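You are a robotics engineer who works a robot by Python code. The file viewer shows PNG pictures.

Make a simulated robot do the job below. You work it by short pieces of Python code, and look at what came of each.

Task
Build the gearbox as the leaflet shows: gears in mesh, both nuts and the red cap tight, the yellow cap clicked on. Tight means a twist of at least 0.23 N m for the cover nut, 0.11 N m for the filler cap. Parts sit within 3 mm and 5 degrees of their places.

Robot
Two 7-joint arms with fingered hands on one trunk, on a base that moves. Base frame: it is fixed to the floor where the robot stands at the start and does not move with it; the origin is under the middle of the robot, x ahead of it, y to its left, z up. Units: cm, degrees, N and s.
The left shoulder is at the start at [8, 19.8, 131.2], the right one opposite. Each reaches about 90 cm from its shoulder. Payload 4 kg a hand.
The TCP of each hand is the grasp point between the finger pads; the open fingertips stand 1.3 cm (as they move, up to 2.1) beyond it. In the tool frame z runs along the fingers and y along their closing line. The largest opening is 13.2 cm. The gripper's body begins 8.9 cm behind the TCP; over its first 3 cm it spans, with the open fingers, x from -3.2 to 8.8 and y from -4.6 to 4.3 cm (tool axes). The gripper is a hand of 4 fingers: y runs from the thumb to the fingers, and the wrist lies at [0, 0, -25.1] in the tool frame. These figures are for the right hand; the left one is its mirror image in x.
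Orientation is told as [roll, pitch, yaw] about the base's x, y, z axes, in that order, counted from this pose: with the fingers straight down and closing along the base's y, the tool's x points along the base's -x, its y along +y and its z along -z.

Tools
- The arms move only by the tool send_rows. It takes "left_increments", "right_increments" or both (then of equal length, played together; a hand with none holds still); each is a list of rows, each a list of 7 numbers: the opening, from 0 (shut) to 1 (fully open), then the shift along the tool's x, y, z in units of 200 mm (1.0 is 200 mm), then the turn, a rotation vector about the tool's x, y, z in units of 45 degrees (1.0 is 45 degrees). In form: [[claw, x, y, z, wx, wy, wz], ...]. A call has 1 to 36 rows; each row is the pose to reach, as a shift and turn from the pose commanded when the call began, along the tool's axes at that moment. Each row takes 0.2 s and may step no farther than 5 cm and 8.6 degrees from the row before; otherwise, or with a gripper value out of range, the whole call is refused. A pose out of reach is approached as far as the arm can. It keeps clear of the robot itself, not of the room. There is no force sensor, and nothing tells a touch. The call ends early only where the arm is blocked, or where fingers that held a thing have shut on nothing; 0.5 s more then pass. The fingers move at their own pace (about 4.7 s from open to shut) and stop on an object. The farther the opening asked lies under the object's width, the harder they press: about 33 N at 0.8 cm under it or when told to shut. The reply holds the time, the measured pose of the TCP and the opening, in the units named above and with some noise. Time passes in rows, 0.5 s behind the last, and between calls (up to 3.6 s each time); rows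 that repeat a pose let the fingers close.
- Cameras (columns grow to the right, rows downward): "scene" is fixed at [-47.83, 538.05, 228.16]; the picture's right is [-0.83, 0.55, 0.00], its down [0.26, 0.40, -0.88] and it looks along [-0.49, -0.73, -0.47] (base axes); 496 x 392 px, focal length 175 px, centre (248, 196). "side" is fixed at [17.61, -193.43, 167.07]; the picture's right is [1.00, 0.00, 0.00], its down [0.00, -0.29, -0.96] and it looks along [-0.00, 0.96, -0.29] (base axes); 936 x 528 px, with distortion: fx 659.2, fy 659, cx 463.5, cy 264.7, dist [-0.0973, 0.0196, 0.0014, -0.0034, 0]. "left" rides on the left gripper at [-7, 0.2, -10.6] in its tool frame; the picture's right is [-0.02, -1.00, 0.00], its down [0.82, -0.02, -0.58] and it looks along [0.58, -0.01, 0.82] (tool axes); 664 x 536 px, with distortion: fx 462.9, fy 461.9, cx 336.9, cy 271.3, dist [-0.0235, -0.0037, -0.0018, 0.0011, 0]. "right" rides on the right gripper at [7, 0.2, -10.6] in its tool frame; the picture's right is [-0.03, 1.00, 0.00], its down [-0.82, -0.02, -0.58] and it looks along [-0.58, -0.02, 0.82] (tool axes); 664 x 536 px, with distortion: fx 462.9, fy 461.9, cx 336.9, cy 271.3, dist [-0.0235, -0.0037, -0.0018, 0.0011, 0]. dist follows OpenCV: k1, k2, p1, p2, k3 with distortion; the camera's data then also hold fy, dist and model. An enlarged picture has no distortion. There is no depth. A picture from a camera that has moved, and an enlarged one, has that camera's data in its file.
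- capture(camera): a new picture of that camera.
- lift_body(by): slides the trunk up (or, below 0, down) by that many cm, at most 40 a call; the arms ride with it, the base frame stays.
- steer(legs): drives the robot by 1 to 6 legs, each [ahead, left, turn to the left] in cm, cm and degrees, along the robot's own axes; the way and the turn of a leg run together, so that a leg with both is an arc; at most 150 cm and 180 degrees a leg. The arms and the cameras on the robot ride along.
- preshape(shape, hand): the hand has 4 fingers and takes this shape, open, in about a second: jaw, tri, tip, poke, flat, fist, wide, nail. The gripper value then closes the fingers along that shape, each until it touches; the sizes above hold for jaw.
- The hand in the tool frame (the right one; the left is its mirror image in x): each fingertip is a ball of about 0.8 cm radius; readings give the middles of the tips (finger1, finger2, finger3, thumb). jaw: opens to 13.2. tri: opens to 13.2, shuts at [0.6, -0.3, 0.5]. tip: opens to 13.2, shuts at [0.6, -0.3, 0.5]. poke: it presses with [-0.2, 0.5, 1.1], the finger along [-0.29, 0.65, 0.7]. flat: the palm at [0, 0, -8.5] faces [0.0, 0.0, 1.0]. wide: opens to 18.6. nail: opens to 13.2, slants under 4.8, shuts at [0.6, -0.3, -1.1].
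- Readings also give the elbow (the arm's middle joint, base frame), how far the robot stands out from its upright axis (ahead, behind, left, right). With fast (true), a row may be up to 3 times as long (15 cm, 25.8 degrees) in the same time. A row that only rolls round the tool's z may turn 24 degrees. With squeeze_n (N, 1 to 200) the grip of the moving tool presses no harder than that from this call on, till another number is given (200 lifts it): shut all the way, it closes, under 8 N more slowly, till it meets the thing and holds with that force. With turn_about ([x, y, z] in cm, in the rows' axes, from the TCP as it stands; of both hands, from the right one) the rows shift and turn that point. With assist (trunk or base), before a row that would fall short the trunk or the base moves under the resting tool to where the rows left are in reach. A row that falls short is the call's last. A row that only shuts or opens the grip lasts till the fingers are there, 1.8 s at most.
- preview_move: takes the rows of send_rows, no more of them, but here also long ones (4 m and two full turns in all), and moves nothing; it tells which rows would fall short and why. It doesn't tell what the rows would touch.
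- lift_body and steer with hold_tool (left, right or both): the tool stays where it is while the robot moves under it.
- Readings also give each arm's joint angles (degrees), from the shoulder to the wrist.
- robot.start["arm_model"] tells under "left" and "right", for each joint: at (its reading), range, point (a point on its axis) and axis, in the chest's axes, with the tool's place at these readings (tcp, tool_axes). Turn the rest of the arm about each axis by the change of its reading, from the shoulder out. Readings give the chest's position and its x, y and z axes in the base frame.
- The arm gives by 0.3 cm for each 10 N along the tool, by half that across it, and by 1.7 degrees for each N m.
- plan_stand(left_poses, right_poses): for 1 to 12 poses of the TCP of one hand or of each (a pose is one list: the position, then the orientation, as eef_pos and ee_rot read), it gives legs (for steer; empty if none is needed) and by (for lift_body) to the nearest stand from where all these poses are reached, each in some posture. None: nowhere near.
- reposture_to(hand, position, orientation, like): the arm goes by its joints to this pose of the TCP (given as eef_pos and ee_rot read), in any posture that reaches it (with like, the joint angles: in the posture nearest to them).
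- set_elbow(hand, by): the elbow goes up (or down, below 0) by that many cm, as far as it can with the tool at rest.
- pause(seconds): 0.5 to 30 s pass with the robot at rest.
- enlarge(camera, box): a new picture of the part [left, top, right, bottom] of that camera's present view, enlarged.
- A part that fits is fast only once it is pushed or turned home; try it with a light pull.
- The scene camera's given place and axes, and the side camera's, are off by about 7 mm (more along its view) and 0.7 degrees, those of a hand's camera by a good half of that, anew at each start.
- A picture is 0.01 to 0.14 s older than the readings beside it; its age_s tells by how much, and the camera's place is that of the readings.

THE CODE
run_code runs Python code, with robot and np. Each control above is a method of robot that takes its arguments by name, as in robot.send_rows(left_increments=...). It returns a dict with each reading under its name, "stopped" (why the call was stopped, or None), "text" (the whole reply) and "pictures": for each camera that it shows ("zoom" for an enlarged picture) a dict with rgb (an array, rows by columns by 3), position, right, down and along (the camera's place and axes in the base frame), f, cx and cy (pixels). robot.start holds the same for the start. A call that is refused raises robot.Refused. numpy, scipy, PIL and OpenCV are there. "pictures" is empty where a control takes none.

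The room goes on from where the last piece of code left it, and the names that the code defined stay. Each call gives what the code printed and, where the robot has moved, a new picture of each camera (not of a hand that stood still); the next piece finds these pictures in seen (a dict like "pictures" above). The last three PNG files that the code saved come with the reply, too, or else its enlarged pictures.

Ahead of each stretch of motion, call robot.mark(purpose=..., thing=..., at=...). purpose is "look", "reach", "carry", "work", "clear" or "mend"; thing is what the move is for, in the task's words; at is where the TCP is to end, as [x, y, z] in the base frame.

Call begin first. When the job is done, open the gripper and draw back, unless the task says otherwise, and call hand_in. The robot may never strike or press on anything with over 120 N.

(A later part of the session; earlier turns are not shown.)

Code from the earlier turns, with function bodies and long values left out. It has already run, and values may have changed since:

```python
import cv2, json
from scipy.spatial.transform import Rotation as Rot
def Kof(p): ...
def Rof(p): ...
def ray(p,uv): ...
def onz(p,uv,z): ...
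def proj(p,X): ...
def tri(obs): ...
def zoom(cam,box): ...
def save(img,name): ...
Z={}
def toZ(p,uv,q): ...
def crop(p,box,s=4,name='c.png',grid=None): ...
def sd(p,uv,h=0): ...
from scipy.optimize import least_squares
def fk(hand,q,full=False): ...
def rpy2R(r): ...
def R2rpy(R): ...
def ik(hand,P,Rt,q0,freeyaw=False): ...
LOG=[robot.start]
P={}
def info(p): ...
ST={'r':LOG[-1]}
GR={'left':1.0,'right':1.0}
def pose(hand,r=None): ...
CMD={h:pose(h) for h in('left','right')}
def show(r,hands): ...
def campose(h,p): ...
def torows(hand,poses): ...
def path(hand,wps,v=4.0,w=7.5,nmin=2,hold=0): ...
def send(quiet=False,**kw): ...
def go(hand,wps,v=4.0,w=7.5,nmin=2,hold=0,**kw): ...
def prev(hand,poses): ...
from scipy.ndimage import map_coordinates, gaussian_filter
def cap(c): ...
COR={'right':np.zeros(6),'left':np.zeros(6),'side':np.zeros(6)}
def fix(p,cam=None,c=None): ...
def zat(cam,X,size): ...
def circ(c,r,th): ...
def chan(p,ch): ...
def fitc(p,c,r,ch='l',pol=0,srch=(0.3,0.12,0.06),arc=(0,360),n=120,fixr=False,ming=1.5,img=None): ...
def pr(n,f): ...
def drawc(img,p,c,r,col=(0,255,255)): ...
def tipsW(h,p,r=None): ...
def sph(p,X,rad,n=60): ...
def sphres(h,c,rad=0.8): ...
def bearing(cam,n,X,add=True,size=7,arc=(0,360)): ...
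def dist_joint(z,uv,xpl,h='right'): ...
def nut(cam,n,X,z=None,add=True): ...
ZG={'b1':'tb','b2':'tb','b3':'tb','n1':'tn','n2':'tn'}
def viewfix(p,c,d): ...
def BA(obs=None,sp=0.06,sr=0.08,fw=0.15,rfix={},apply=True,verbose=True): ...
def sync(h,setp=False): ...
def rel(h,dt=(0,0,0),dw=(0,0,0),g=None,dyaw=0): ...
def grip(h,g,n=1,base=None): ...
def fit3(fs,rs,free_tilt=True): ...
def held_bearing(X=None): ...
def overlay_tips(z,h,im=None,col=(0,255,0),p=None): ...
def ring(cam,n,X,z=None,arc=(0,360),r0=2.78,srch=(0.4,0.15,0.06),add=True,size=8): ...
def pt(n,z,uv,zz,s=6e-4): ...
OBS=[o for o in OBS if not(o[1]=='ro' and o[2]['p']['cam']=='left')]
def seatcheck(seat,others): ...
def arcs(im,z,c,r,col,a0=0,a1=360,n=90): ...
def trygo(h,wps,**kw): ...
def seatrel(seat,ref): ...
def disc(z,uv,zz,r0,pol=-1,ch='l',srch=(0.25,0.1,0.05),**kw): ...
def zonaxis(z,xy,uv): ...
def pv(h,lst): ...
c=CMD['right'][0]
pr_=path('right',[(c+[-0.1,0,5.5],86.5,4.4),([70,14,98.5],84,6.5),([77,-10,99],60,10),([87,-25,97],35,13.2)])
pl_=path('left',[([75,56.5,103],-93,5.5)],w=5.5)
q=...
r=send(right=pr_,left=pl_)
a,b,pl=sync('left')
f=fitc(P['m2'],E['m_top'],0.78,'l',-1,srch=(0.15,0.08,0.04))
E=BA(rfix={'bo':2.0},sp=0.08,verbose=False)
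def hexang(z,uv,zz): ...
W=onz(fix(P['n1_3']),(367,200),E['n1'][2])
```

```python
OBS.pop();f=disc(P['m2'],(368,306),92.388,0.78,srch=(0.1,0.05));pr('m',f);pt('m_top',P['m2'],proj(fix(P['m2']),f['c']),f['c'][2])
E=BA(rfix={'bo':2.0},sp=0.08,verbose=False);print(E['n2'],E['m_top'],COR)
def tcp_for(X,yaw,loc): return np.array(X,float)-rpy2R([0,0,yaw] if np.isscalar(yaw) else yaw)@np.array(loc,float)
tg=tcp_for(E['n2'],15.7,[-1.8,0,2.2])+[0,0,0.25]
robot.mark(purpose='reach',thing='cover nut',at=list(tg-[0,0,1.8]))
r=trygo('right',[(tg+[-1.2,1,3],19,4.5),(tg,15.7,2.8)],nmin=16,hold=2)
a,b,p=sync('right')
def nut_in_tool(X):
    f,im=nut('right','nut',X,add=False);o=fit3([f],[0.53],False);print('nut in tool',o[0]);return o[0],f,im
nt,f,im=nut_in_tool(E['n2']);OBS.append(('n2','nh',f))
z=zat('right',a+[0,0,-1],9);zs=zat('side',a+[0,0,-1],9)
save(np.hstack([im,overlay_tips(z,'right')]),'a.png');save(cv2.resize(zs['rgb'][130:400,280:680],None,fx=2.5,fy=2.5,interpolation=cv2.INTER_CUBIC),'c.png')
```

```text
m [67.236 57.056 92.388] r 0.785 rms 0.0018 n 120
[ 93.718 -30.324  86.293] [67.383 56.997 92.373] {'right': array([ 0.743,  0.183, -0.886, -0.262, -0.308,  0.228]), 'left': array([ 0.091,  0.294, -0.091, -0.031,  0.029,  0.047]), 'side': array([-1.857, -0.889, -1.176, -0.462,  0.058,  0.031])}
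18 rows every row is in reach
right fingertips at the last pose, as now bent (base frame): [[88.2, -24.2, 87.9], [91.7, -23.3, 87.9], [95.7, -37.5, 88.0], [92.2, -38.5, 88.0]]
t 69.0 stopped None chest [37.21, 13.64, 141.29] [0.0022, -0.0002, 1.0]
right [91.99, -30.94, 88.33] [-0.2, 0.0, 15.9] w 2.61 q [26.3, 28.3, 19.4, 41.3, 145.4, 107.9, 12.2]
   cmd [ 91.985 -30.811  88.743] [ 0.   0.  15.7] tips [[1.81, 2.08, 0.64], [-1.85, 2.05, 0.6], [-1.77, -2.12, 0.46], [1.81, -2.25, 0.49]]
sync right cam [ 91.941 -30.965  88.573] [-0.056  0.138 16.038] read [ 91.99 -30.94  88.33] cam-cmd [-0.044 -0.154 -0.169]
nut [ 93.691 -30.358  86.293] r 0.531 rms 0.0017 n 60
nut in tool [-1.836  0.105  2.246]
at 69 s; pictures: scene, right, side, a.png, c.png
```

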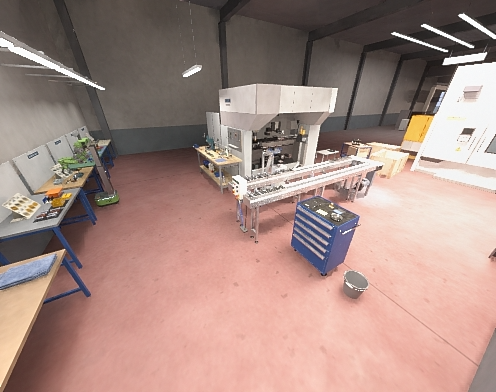

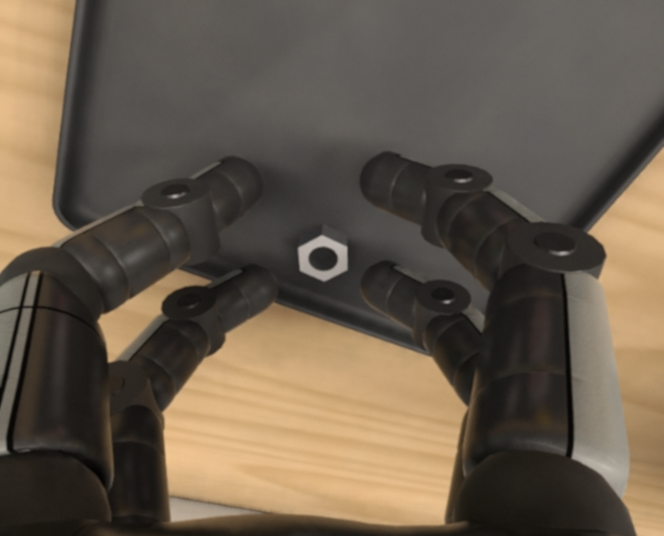

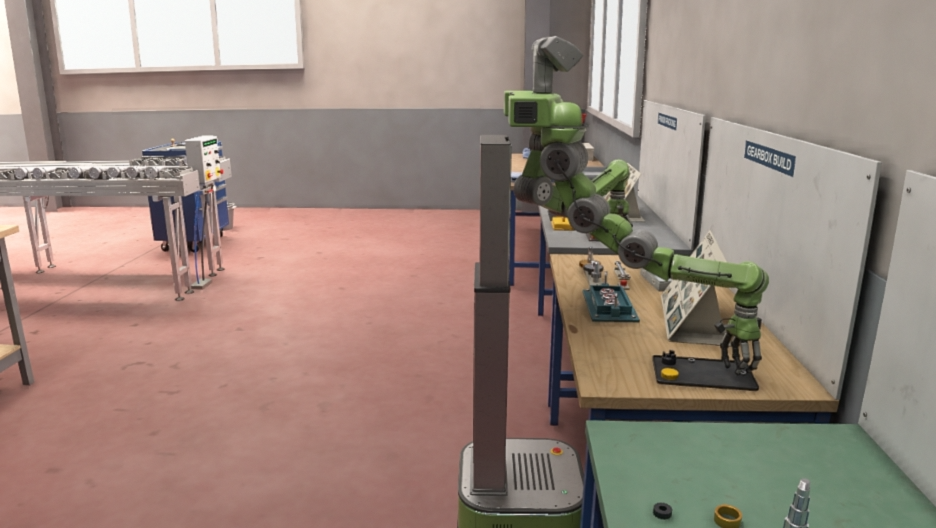

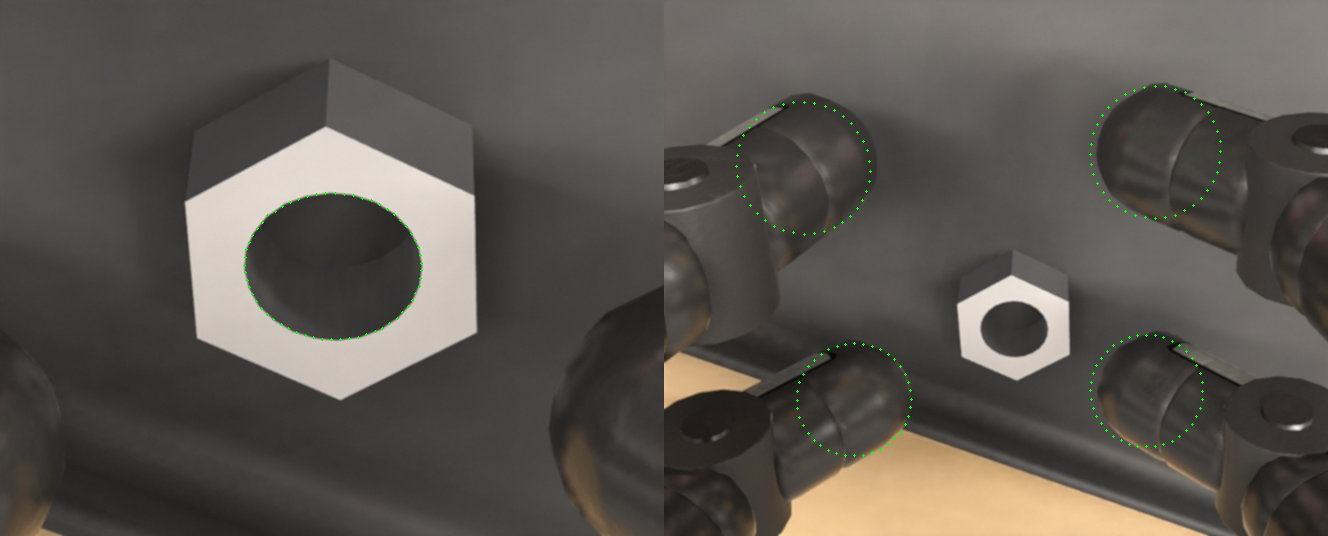

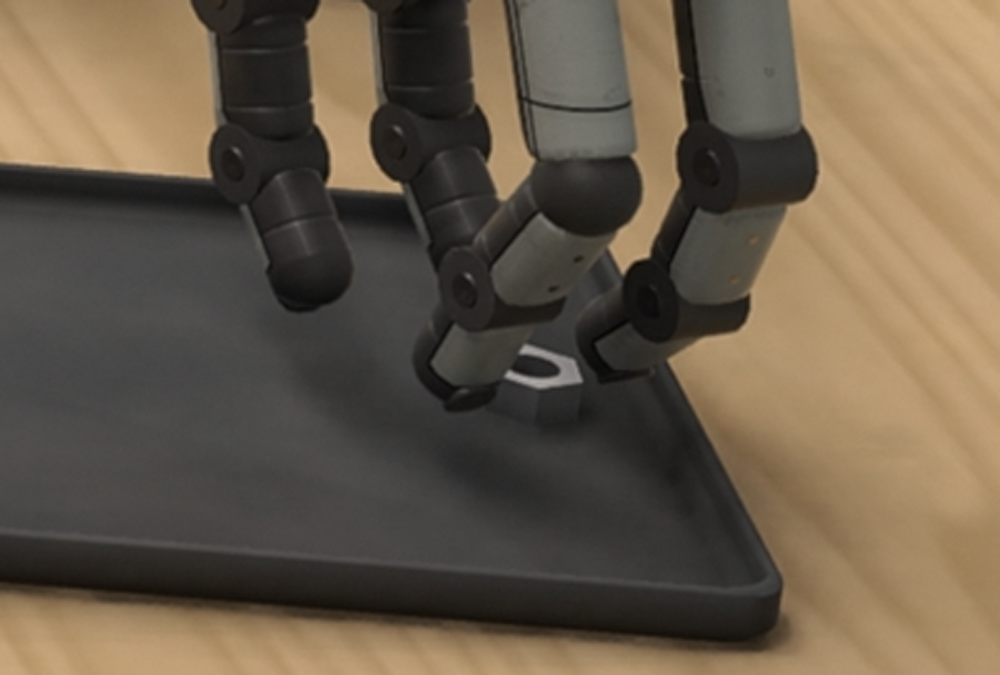

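```python
pp=path('right',[rel('right',(-0.03,0.09,1.65))],v=0.8)
r=send(right=pp+grip('right',2.8,1,pp[-1])+grip('right',0,2,pp[-1]),squeeze_n=8)
a,b,p=sync('right')
nt,f,im=nut_in_tool(a+b@[-1.8,0,0.6]);print(fit3([f],[0.53]))
z=zat('right',a+[0,0,-1],9);zs=zat('side',a+[0,0,-1],9)
save(np.hstack([im,z['rgb']]),'a.png');save(cv2.resize(zs['rgb'][130:400,280:680],None,fx=2.5,fy=2.5,interpolation=cv2.INTER_CUBIC),'c.png')
```

```text
t 71.3 stopped None chest [37.19, 13.66, 141.29] [0.002, -0.0001, 1.0]
right [92.15, -30.85, 86.81] [-0.1, 0.1, 15.5] w 0.44 q [26.2, 30.1, 16.3, 39.7, 147.3, 103.9, 14.6]
   cmd [ 91.99  -30.716  87.093] [ 0.   0.  15.7] tips [[1.87, 0.67, 0.42], [-1.82, 1.53, 0.43], [-1.79, -1.4, 0.48], [1.81, -0.7, 0.49]]
sync right cam [ 91.959 -30.806  87.053] [ 0.039 -0.022 15.566] read [ 92.15 -30.85  86.81] cam-cmd [-0.031 -0.09  -0.04 ]
nut [ 93.635 -30.292  86.453] r 0.526 rms 0.0016 n 60
nut in tool [-1.819  0.039  0.688]
(array([-1.812,  0.039,  0.679]), array([ 0.112, -0.023]), np.float64(0.0015634504339431898))
at 71 s; pictures: scene, right, side, a.png, c.png
```

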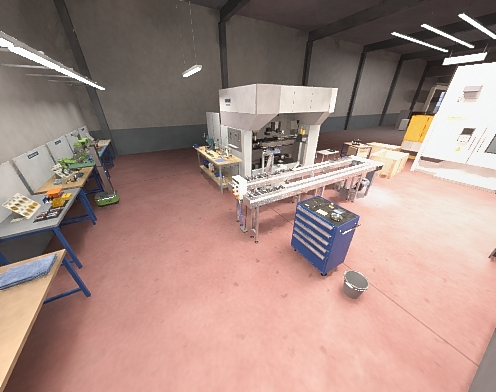

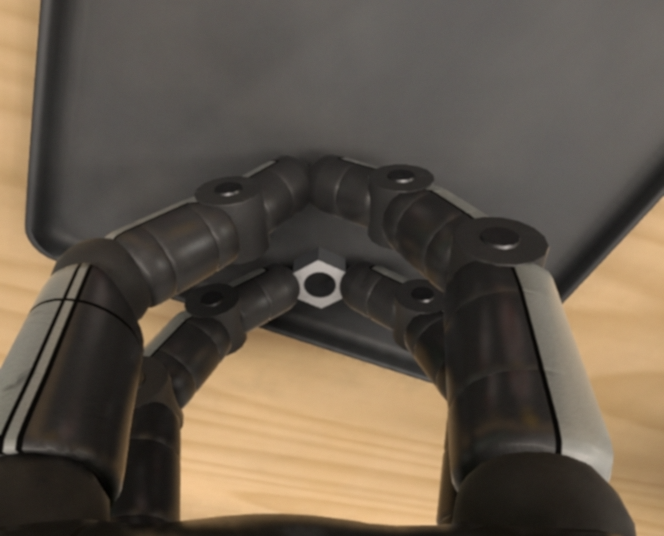

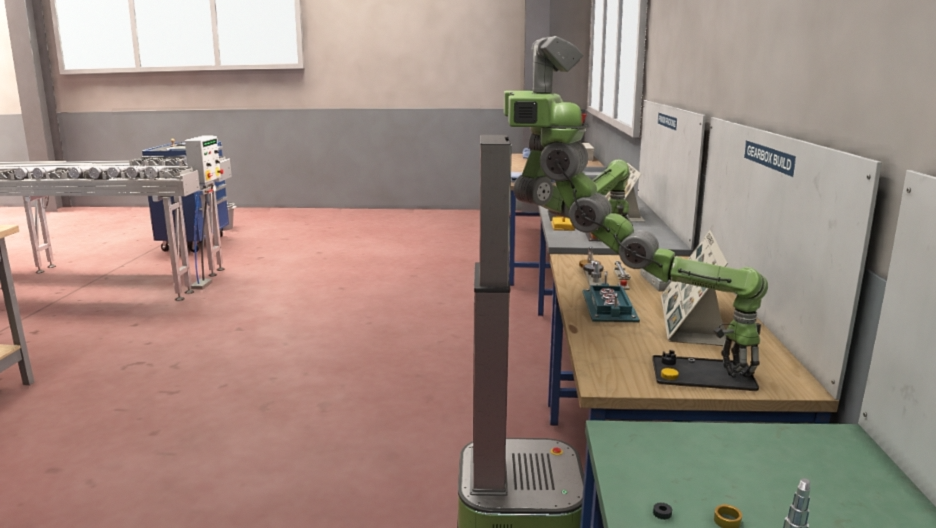

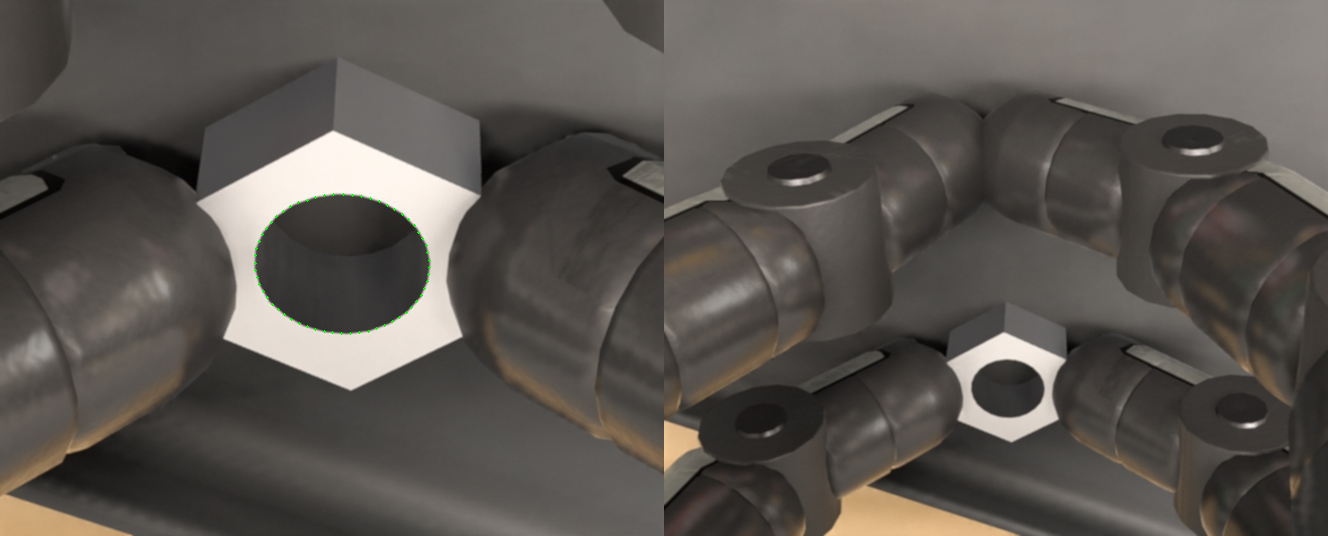

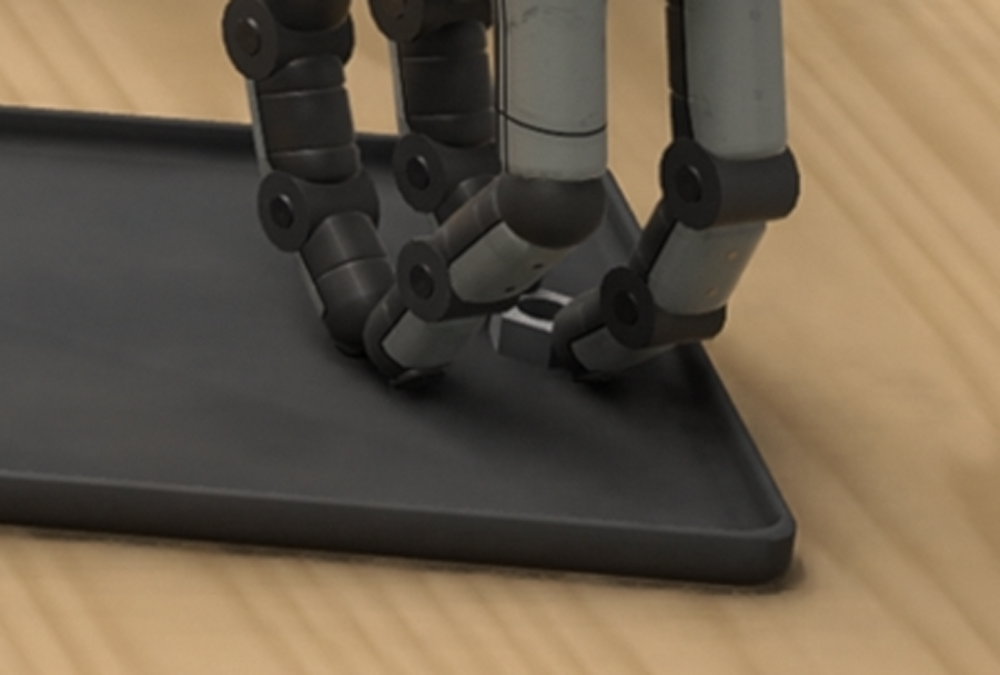

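```python
robot.mark(purpose='carry',thing='cover nut',at=[92,-30.7,89.3])
r=go('right',[rel('right',dw=(0,0,2.4))],v=0.75)
a,b,p=sync('right')
nt,f,im=nut_in_tool(a+b@[-1.8,0,0.7]);print(fit3([f],[0.53]))
zs=zat('side',a+[0,0,-1],9)
save(im,'a.png')
```

```text
t 72.8 stopped None chest [37.22, 13.64, 141.29] [0.0022, -0.0003, 1.0]
right [91.98, -30.77, 89.27] [-0.1, 0.2, 15.5] w 0.44 q [26.1, 27.5, 20.7, 42.2, 144.3, 109.9, 11.8]
   cmd [ 91.99  -30.716  89.493] [ 0.   0.  15.7] tips [[1.87, 0.67, 0.42], [-1.82, 1.53, 0.43], [-1.79, -1.4, 0.48], [1.81, -0.7, 0.49]]
sync right cam [ 91.915 -30.829  89.383] [-0.141  0.058 15.512] read [ 91.98 -30.77  89.27] cam-cmd [-0.075 -0.112 -0.109]
nut [ 93.637 -30.315  88.682] r 0.529 rms 0.0018 n 60
nut in tool [-1.811  0.035  0.718]
(array([-1.808,  0.035,  0.714]), array([ 0.072, -0.19 ]), np.float64(0.0015225190849136978))
at 73 s; pictures: scene, right, side, a.png
```

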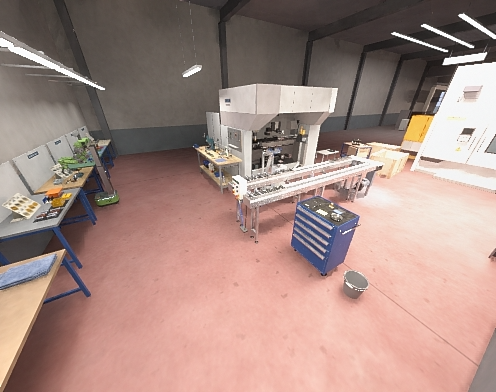

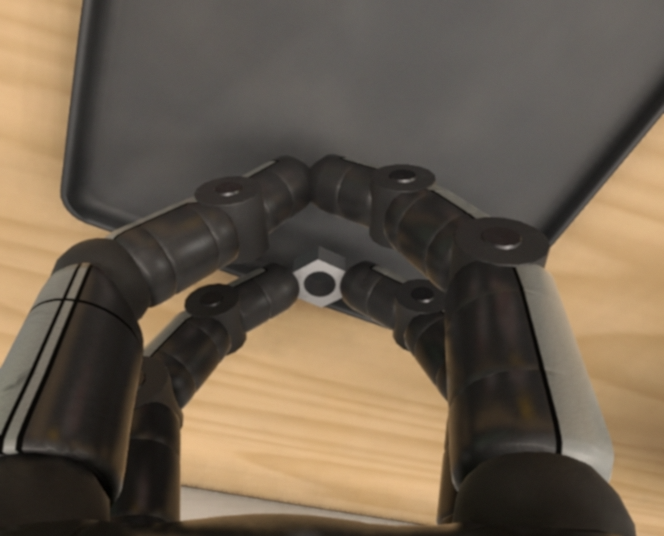

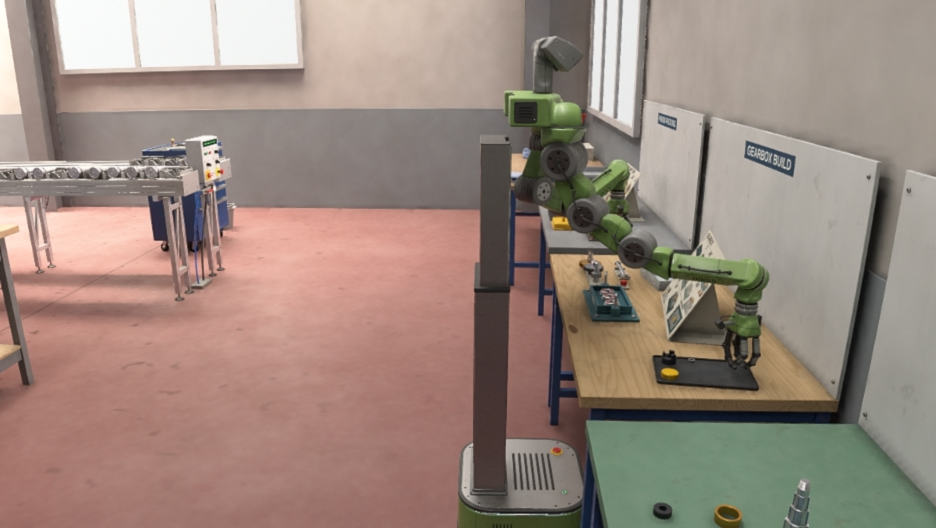

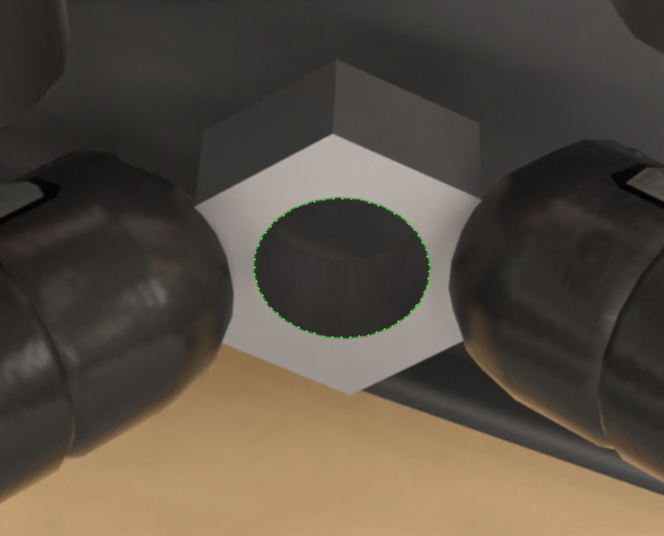

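```python
robot.mark(purpose='carry',thing='cover nut',at=[71,-3,103])
r=trygo('right',[([89,-27.5,96],35,None),([80.45,-14.4,103.2],97.3,None)])
robot.mark(purpose='reach',thing='output shaft',at=[68.1,68,103])
r=robot.steer(legs=[[-8.85,12.73,-2.3]]);LOG.append(r);ST['r']=r;print(r['text'])
r=robot.preshape(shape='jaw',hand='left');LOG.append(r);ST['r']=r;GR['left']=1.0;print(r['text'])
a,b,p=sync('right');nt,f,im=nut_in_tool(a+b@[-1.8,0,0.7]);print(fit3([f],[0.53]));save(im,'a.png')
```

```text
12 rows every row is in reach
right fingertips at the last pose, as now bent (base frame): [[80.1, -16.3, 102.5], [78.7, -12.8, 102.4], [81.6, -12.5, 102.4], [81.4, -16.1, 102.4]]
t 75.6 stopped None chest [37.14, 13.71, 141.29] [0.0017, 0.0003, 1.0]
right [80.3, -14.45, 103.0] [0.1, 0.0, 97.0] w 0.44 q [11.7, -30.2, 83.1, 60.1, 119.3, 148.7, -80.6]
   cmd [ 80.45 -14.4  103.2 ] [ 0.   0.  97.3] tips [[1.87, 0.67, 0.42], [-1.82, 1.53, 0.43], [-1.79, -1.4, 0.48], [1.81, -0.7, 0.49]]
time_s: 77.6
left_eef_pos: [68.37, 68.36, 102.96]
left_ee_rot: [0.1, -0.1, -95.5]
left_width: 5.39
left_shape: tri
left_fingertips: [[-1.76, 3.48, 0.55], [1.79, 3.5, 0.45], [1.8, -3.51, 0.46], [-1.72, -3.45, 0.61]]
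left_joint angles: [39.2, -26.7, 80.6, 59.6, 61.8, -149.9, 20.8]
left_elbow: [44.23, 51.3, 119.49]
right_eef_pos: [70.73, -2.6, 103.13]
right_ee_rot: [0.0, 0.1, 94.5]
right_width: 0.44
right_shape: jaw
right_fingertips: [[1.87, 0.67, 0.42], [-1.82, 1.53, 0.43], [-1.79, -1.4, 0.48], [1.81, -0.7, 0.49]]
right_joint angles: [11.7, -30.1, 83.2, 60.0, 119.2, 148.7, -80.6]
right_elbow: [42.24, 5.21, 119.6]
trunk travel left (down, up): [-82.3, 1.7]
robot x, y, heading: [28.53, 27.11, -3.6]
stands out: [49.6, 27.5, 49.5, 36.5]
chest position: [28.59, 27.39, 141.31]
chest axes: [[0.9979, -0.0643, -0.0006], [0.0643, 0.9979, -0.0016], [0.0007, 0.0016, 1.0]]
time_s: 78.6
left_eef_pos: [68.42, 68.12, 103.12]
left_ee_rot: [0.0, 0.0, -95.5]
left_width: 12.65
left_shape: jaw
left_fingertips: [[-1.78, 7.35, 0.55], [1.79, 7.29, 0.64], [1.78, -7.25, 0.58], [-1.78, -7.44, 0.47]]
left_joint angles: [39.2, -26.8, 80.6, 59.7, 61.8, -149.9, 20.8]
left_elbow: [44.23, 51.3, 119.49]
right_eef_pos: [70.78, -2.82, 103.0]
right_ee_rot: [0.1, 0.0, 94.5]
right_width: 0.44
right_shape: jaw
right_fingertips: [[1.87, 0.67, 0.42], [-1.82, 1.53, 0.43], [-1.79, -1.4, 0.48], [1.81, -0.7, 0.49]]
right_joint angles: [11.7, -30.2, 83.2, 60.0, 119.2, 148.7, -80.6]
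right_elbow: [42.24, 5.21, 119.6]
trunk travel left (down, up): [-82.3, 1.7]
robot x, y, heading: [28.54, 27.09, -3.6]
stands out: [49.7, 27.5, 49.3, 36.7]
chest position: [28.77, 27.18, 141.37]
chest axes: [[0.9979, -0.0644, -0.0017], [0.0644, 0.9979, -0.0001], [0.0017, 0.0, 1.0]]
sync right cam [ 70.928  -2.723 103.063] [ 0.033 -0.023 94.714] read [ 70.78  -2.82 103.  ] cam-cmd [-9.522 11.677 -0.137]
nut [ 70.744  -0.935 102.363] r 0.530 rms 0.0015 n 60
nut in tool [-1.795  0.036  0.697]
(array([-1.796,  0.036,  0.698]), array([ 0.011, -0.206]), np.float64(0.0014549027945784706))
at 79 s; pictures: scene, right, left, side, a.png
```

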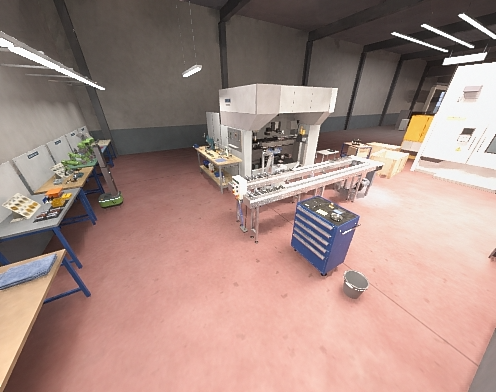

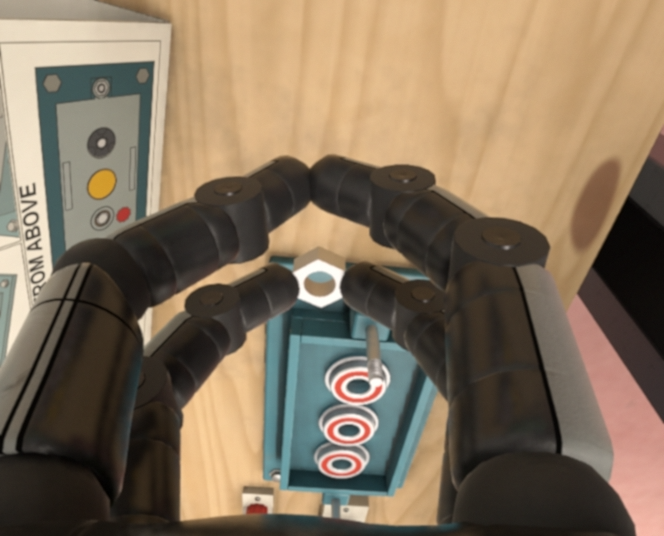

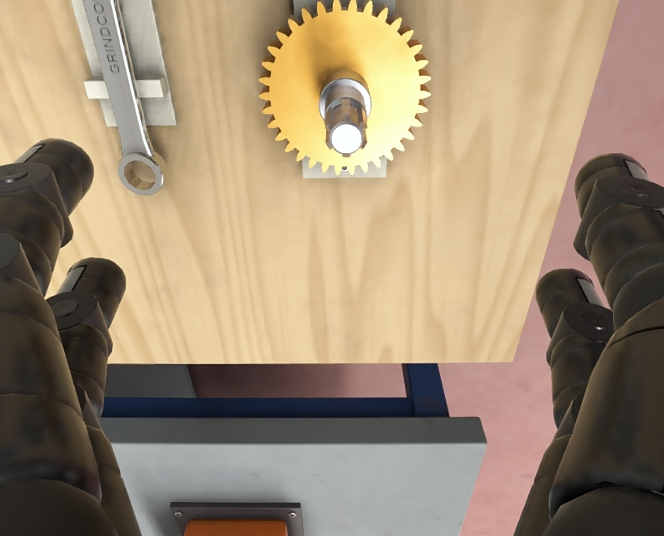

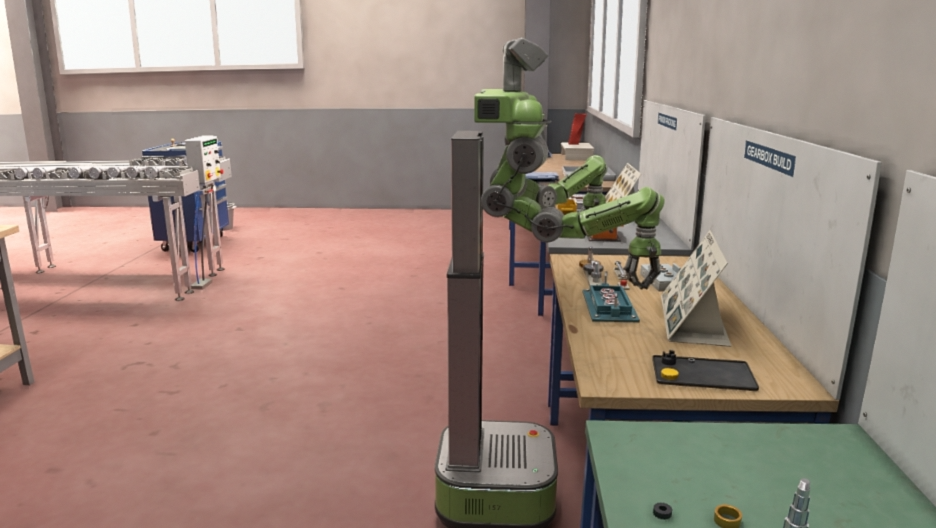

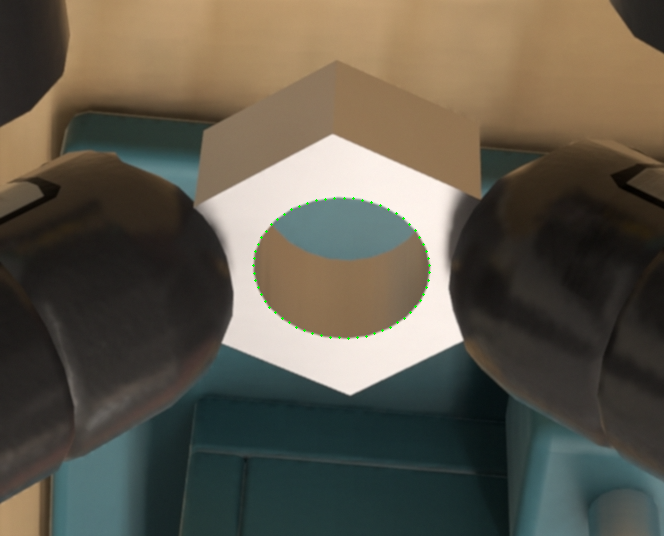

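```python
for h in('left','right'):
    a,b,p=sync(h);m,_=pose(h);CMD[h]=((a+m)/2+[0,0,0.2 if h=='right' else 0],rpy2R([0,0,(R2rpy(b)[2]+ST['r'][h+'_ee_rot'][2])/2]))
P['o3']=zat('left',E['o_top']-[0,0,5.5],12.5)
z=zat('left',E['o_top'],3.5);P['o3t']=z;f=fitc(z,E['o_top'],0.6,'l',-1,srch=(0.2,0.08,0.04));pr('o',f);pt('o_top',z,proj(fix(z),f['c']),f['c'][2]);imt=z['rgb'].copy();drawc(imt,z,f['c'],f['r'])
for n in('B_in','B_mid','B_out'): bearing('right',n,E[n])
z=zat('right',[66.68,12.9,94.5],3);f=fitc(z,[66.68,12.9,94.5],0.4,'l',0,srch=(0.2,0.08,0.04));pr('studN',f);P['sN1']=z;ims=z['rgb'].copy();drawc(ims,z,f['c'],f['r'])
def rect(z,c,half,n=600,R_=np.eye(3)):
    g=np.linspace(-half,half,n);U,V=np.meshgrid(g,-g);X=np.array(c)+np.c_[U.ravel(),V.ravel(),np.zeros(n*n)]@R_.T
    uv=proj(fix(z),X).astype(np.float32).reshape(n,n,2);return cv2.remap(z['rgb'],uv[...,0],uv[...,1],cv2.INTER_CUBIC)
save(np.hstack([rect(P['o3'],np.r_[E['o_top'][:2],88.6],5),rect(P['m2'],np.r_[E['m_top'][:2],90.22],5),rect(P['i1'],np.r_[E['i_top'][:2],90.34],2.5)]),'a.png')
save(np.hstack([imt,ims]),'b.png')
```

```text
sync left cam [ 68.433  68.237 102.963] [  0.072  -0.053 -95.411] read [ 68.42  68.12 103.12] cam-cmd [-6.567 11.737 -0.037]
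sync right cam [ 70.928  -2.723 103.063] [ 0.033 -0.023 94.714] read [ 70.78  -2.82 103.  ] cam-cmd [-9.522 11.677 -0.137]
o [67.922 67.998 95.156] r 0.607 rms 0.0010 n 120
B_in [68.223 31.359 88.908] r 1.980 rms 0.0043 n 120
B_mid [67.853 25.856 88.908] r 1.983 rms 0.0038 n 120
B_out [67.434 19.832 88.908] r 1.982 rms 0.0034 n 101
studN [66.651 12.961 94.5  ] r 0.434 rms 0.0127 n 32
at 79 s; pictures: a.png, b.png
```

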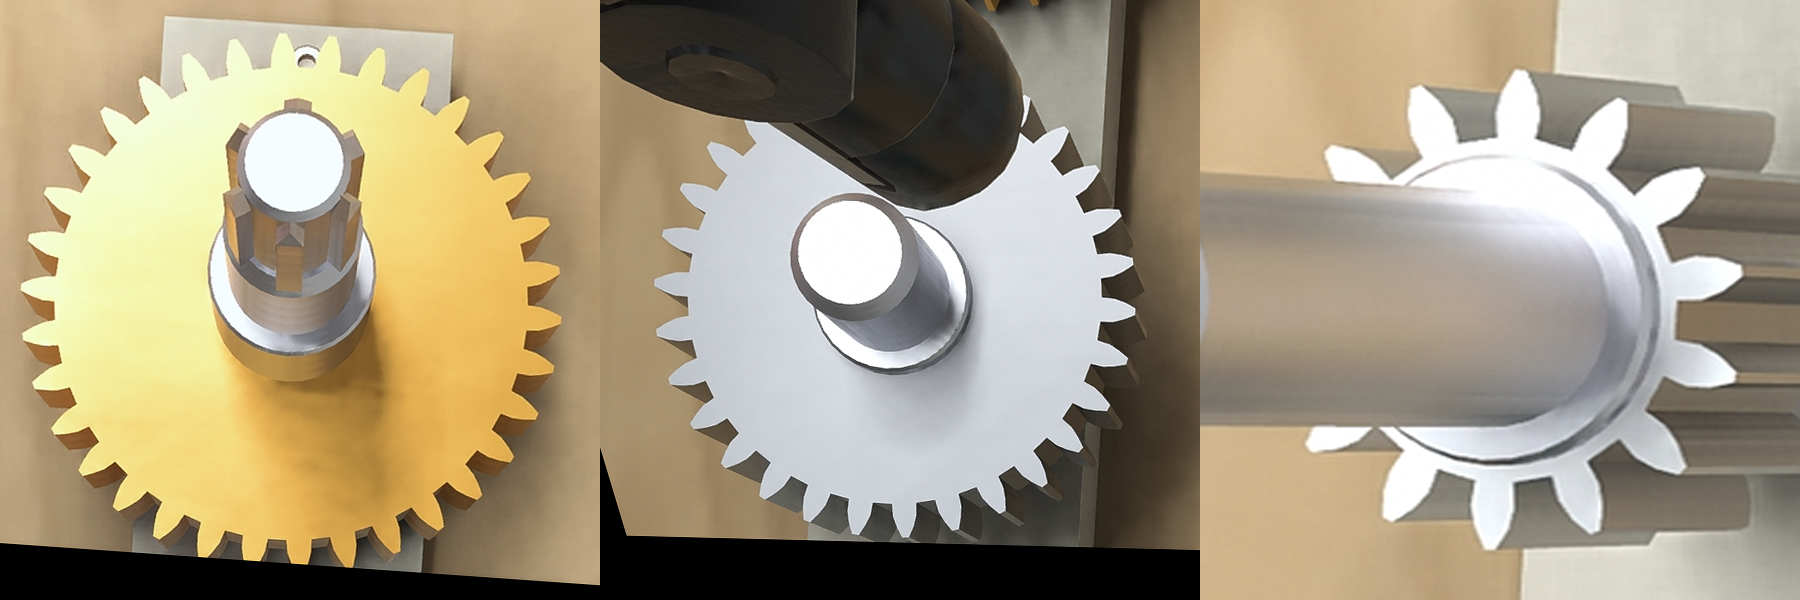

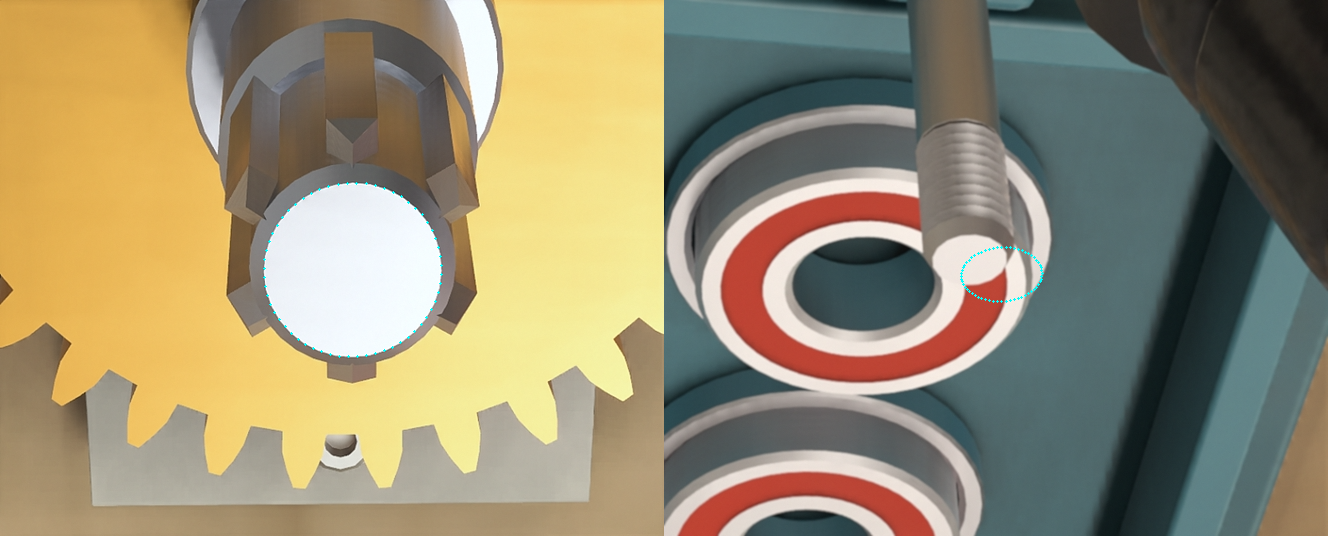

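```python
pt('studN',P['sN1'],(969-664,260),94.5);pt('studN',Z['hous'],(384,309),94.5,3e-4);ZG.update(studN='stud',studF='stud')
E=BA(rfix={'bo':2.0},sp=0.1,verbose=False);print({k:E[k] for k in('o_top','m_top','i_top','B_in','B_mid','B_out','studN','studF')},COR)
def gear_pts(N):
    m=0.25;rp=m*N/2;al=np.radians(20);rb=rp*np.cos(al);inv=lambda a:np.tan(a)-a
    ha=lambda r:0.145/rp+inv(al)-inv(np.arccos(min(1,rb/r)))
    Pp=[];Nn=[]
    for k in range(N):
        t=2*np.pi*k/N
        for s in(-1,1):
            for r in(rp-0.17,rp-0.04,rp+0.08,rp+0.18):
                q=lambda r:r*np.array([np.cos(t+s*ha(r)),np.sin(t+s*ha(r))]);d=q(r+.01)-q(r-.01);d/=np.linalg.norm(d)
                Pp.append(q(r));Nn.append(s*np.array([-d[1],d[0]]))
        u=np.array([np.cos(t),np.sin(t)]);Pp.append((rp+m)*u);Nn.append(u)
        for dt in(-.08,.08):
            t2=t+np.pi/N+dt/rp;u=np.array([np.cos(t2),np.sin(t2)]);Pp.append((rp-1.25*m)*u);Nn.append(u)
    return np.array(Pp),np.array(Nn)
def circle_pts(r,n=90,a0=0,a1=360):
    t=np.radians(np.linspace(a0,a1,n,endpoint=False));u=np.c_[np.cos(t),np.sin(t)];return r*u,u
def bodyR(x): return Rot.from_rotvec([x[4],x[5],0],degrees=True).as_matrix()@Rot.from_euler('z',x[3],degrees=True).as_matrix()
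def fitbody(x0,feats,free=(0,1,2,3,4,5),srch=(0.2,0.12,0.06,0.04),ming=2.0,draw=True,dv=None):
    """x: centre, phase, tilt about x,y. feats: (picture,(pts,normals),dz,channel,polarity[,weight])"""
    x=np.array(x0,float);free=list(free);Is=[gaussian_filter(chan(f[0],f[3]),0.9) for f in feats];pfs=[fix(f[0]) for f in feats]
    if dv:
        pfs=[viewfix(f[0],COR[f[0]['cam']],dv.get((f[0]['cam'],f[0]['t']),np.zeros(6))) for f in feats]
    def W(x,p2,dz): return x[:3]+np.c_[p2,np.full(len(p2),dz)]@bodyR(x).T
    for s in srch:
        M=[]
        for f,I,pf in zip(feats,Is,pfs):
            p2,n2=f[1];rr=np.linspace(-s,s,41);u0=proj(pf,W(x,p2,f[2]));du=(proj(pf,W(x,p2+0.01*n2,f[2]))-u0)/0.01
            tt=(proj(pf,W(x,p2+0.01*n2[:,::-1]*[-1,1],f[2]))-u0);nn=tt[:,::-1]*[1,-1];nn/=np.linalg.norm(nn,axis=1,keepdims=True)
            U=u0[:,None]+du[:,None]*rr[None,:,None];V=map_coordinates(I,[U[...,1],U[...,0]],order=3,mode='nearest')
            G=np.gradient(V,axis=1)/(np.linalg.norm(du,axis=1)[:,None]*(rr[1]-rr[0]));G=np.abs(G) if f[4]==0 else G*f[4]
            k=G.argmax(1);uv=U[np.arange(len(k)),k];ok=(k>0)&(k<40)&(G.max(1)>ming)&(uv[:,0]>2)&(uv[:,1]>2)&(uv[:,0]<I.shape[1]-3)&(uv[:,1]<I.shape[0]-3)
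            M.append((p2[ok],uv[ok],nn[ok],np.median(np.linalg.norm(du,axis=1))))
        def res(y):
            xx=x.copy();xx[free]=y
            return np.concatenate([((proj(pf,W(xx,m[0],f[2]))-m[1])*m[2]).sum(1)/m[3]*(f[5] if len(f)>5 else 1) for f,m,pf in zip(feats,M,pfs) if len(m[0])>1])
        so=least_squares(res,x[free],loss='cauchy',f_scale=max(s/4,0.012),diff_step=None);x[free]=so.x
    ims=[]
    for f,pf in zip(feats,pfs):
        im=None
        for g,i_ in ims:
            if g is f[0]: im=i_
        if im is None: im=f[0]['rgb'].copy();ims.append((f[0],im))
        for u in proj(pf,W(x,f[1][0],f[2])): cv2.circle(im,(int(round(u[0])),int(round(u[1]))),1,(0,200,0),-1)
    print('fit',x,'n',[len(m[0]) for m in M],'med %.4f'%np.median(np.abs(so.fun)))
    return x,[i_ for g,i_ in ims]
def phase0(z,c,N,ch='l',arc=(0,360)):
    t=np.radians(np.linspace(arc[0],arc[1],1440));u=proj(fix(z),circ(c,0.25*N/2,t));v=map_coordinates(chan(z,ch),[u[:,1],u[:,0]],order=1,mode='nearest');v=v-v.mean()
    return np.degrees(np.angle((v*np.exp(1j*N*t)).sum()))/N
G34,G30,G14=gear_pts(34),gear_pts(30),gear_pts(14)
c=np.array([67.92,68.0,88.6]);xo,im1=fitbody(np.r_[c,phase0(P['o3'],c,34,'r'),0,0],[(P['o3'],G34,0,'r',-1)],free=(0,1,2,3))
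xo2,_=fitbody(xo,[(P['o3'],G34,0,'r',-1)])
f=fitc(P['o3t'],E['o_top'],0.6,'l',-1,srch=(0.2,0.08,0.04));print('top on axis',zonaxis(P['o3t'],xo[:3],proj(fix(P['o3t']),f['c'])))
c=np.r_[E['o_top'][:2],88.6];xo1,_=fitbody(np.r_[c,xo[3],0,0],[(P['o1'],G34,0,'r',-1)],free=(0,1,2,3));f=disc(P['o1'],(232,386),95.1,0.6,srch=(0.1,0.05));print('top on axis',zonaxis(P['o1'],xo1[:3],proj(fix(P['o1']),f['c'])))
c=np.array([67.27,57.05,90.22]);xm,im2=fitbody(np.r_[c,phase0(P['m2'],c,30,'b'),0,0],[(P['m2'],G30,0,'b',-1)],free=(0,1,2,3));f=disc(P['m2'],(368,306),92.388,0.78,srch=(0.1,0.05));print('top on axis',zonaxis(P['m2'],xm[:3],proj(fix(P['m2']),f['c'])))
c=np.r_[E['i_top'][:2],90.34];xi,im3=fitbody(np.r_[c,phase0(P['i1'],c,14,'b',(-130,130)),0,0],[(P['i1'],G14,0,'b',-1)],free=(0,1,3))
save(np.hstack(im1+im2+im3),'a.png')
```

```text
{'o_top': array([68.001, 68.016, 95.142]), 'm_top': array([67.365, 57.019, 92.358]), 'i_top': array([66.837, 48.033, 94.643]), 'B_in': array([67.885, 31.515, 88.885]), 'B_mid': array([67.516, 25.992, 88.885]), 'B_out': array([67.097, 19.95 , 88.885]), 'studN': array([66.694, 12.881, 94.464]), 'studF': array([68.178, 37.004, 94.464])} {'right': array([ 0.748,  0.194, -0.85 , -0.266, -0.267,  0.197]), 'left': array([ 0.07 ,  0.306, -0.053, -0.013,  0.022,  0.   ]), 'side': array([-1.636, -0.774, -1.073, -0.441,  0.01 ,  0.023])}
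fit [67.924 67.929 88.699 -3.549  0.     0.   ] n [358] med 0.0097
fit [67.925 67.929 88.697 -3.541 -0.048  0.155] n [358] med 0.0090
top on axis (np.float64(95.4), np.float64(0.03))
fit [68.124 67.887 88.479 -3.47   0.     0.   ] n [295] med 0.0118
top on axis (np.float64(95.2), np.float64(0.01))
fit [67.372 57.019 90.333 -3.503  0.     0.   ] n [265] med 0.0102
top on axis (np.float64(92.47), np.float64(0.01))
fit [66.902 47.949 90.34   9.639  0.     0.   ] n [127] med 0.0100
at 79 s; pictures: a.png
```

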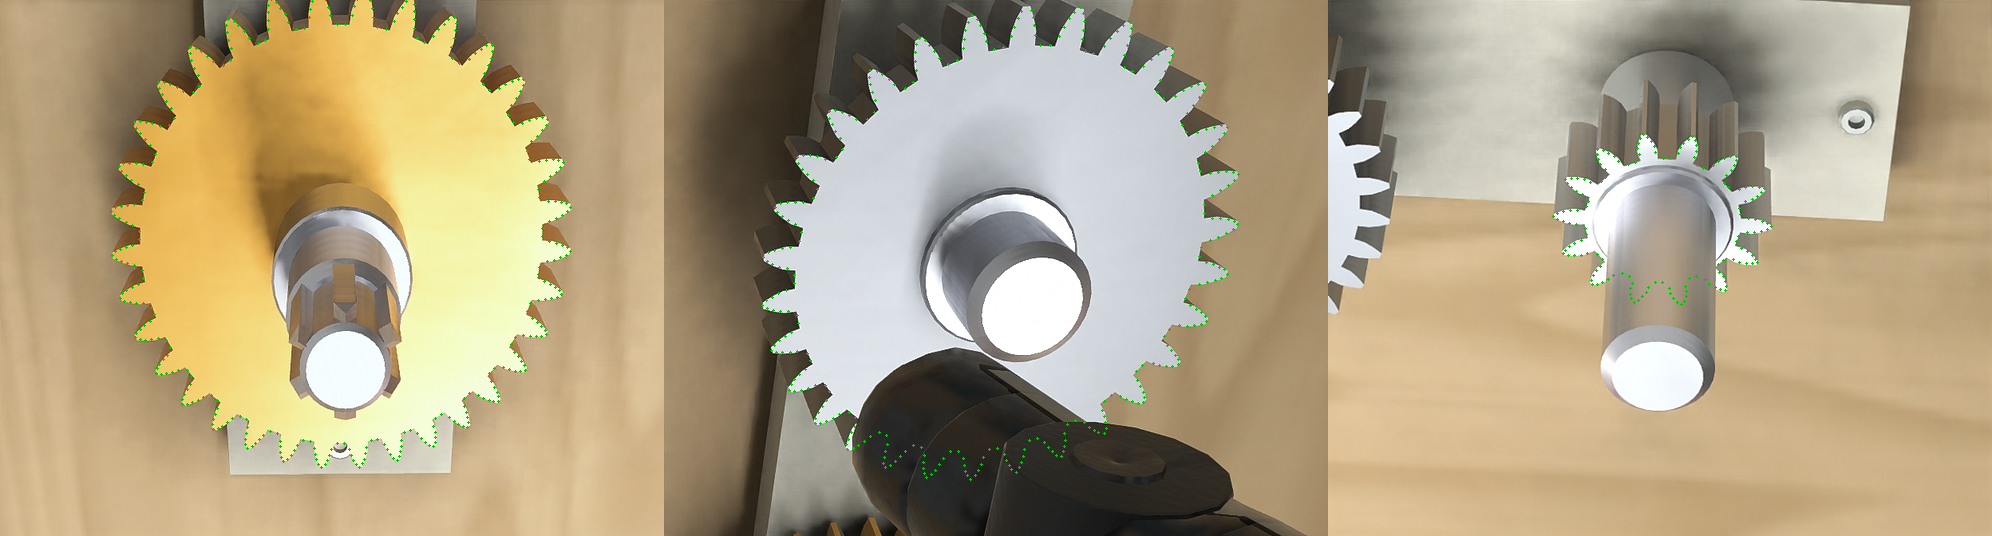

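```python
a,b,p=sync('left')
tg=CMD['left'][0]+(xo[:3]+[0,0,0.3]-a);yw=R2rpy(CMD['left'][1])[2]+(-93.5-R2rpy(b)[2])
robot.mark(purpose='reach',thing='output shaft',at=list(tg))
r=trygo('left',[(tg+[0,0,3],yw,9.8),(tg+[0,0,0.05],yw,9.6)],v=2.5,hold=2)
TOP={34:(6.7,0.6,'r'),30:(2.12,0.78,'b'),14:(4.3,0.78,'b')};GG={34:G34,30:G30,14:G14}
def shaft(cam,N,x0,size=None,srch=(0.2,0.12,0.06,0.04),free=(0,1,2,3,4,5)):
    x0=np.array(x0,float);z=zat(cam,x0[:3],size or {34:10.5,30:9.5,14:5.5}[N]);dz,r_,ch=TOP[N];zt=zat(cam,x0[:3]+bodyR(x0)@[0,0,dz],3)
    x,_=fitbody(x0,[(z,GG[N],0,ch,-1)],free=(0,1,2,3),srch=srch)
    x,ims=fitbody(x,[(z,GG[N],0,ch,-1),(zt,circle_pts(r_),dz,'l',-1)],srch=srch,free=free)
    a,b=campose(cam,z);print('   in tool',b.T@(x[:3]-a));return x,np.hstack(ims)
x,im=shaft('left',34,xo);save(im,'a.png')
z=zat('right',E['B_mid'],18);save(rect(z,np.r_[E['B_mid'][:2]-E['v']['right',78.6][:2],89.5],13,780,Rot.from_euler('z',-3.5,degrees=True).as_matrix()),'b.png')
```

```text
sync left cam [ 68.433  68.237 102.963] [  0.072  -0.053 -95.411] read [ 68.42  68.12 103.12] cam-cmd [ 0.007  0.058 -0.078]
9 rows every row is in reach
left fingertips at the last pose, as now bent (base frame): [[75.0, 65.6, 88.6], [75.3, 69.2, 88.5], [60.7, 70.1, 88.5], [60.4, 66.5, 88.6]]
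t 81.2 stopped None chest [28.74, 27.21, 141.37] [0.0015, 0.0002, 1.0]
left [67.79, 67.91, 88.99] [0.0, 0.2, -93.6] w 9.6 q [39.4, -21.0, 53.9, 65.2, 41.6, -121.3, 2.2]
   cmd [67.917 67.871 89.127] [  0.      0.    -93.545] tips [[-1.85, 5.61, 0.5], [1.82, 5.6, 0.47], [1.82, -5.6, 0.46], [-1.78, -5.6, 0.53]]
fit [68.014 68.013 88.488 -3.43   0.     0.   ] n [283] med 0.0124
fit [68.015 68.015 88.487 -3.452 -0.083  0.08 ] n [281, 41] med 0.0093
   in tool [-0.051  0.198  0.33 ]
at 81 s; pictures: scene, left, side, a.png, b.png
```

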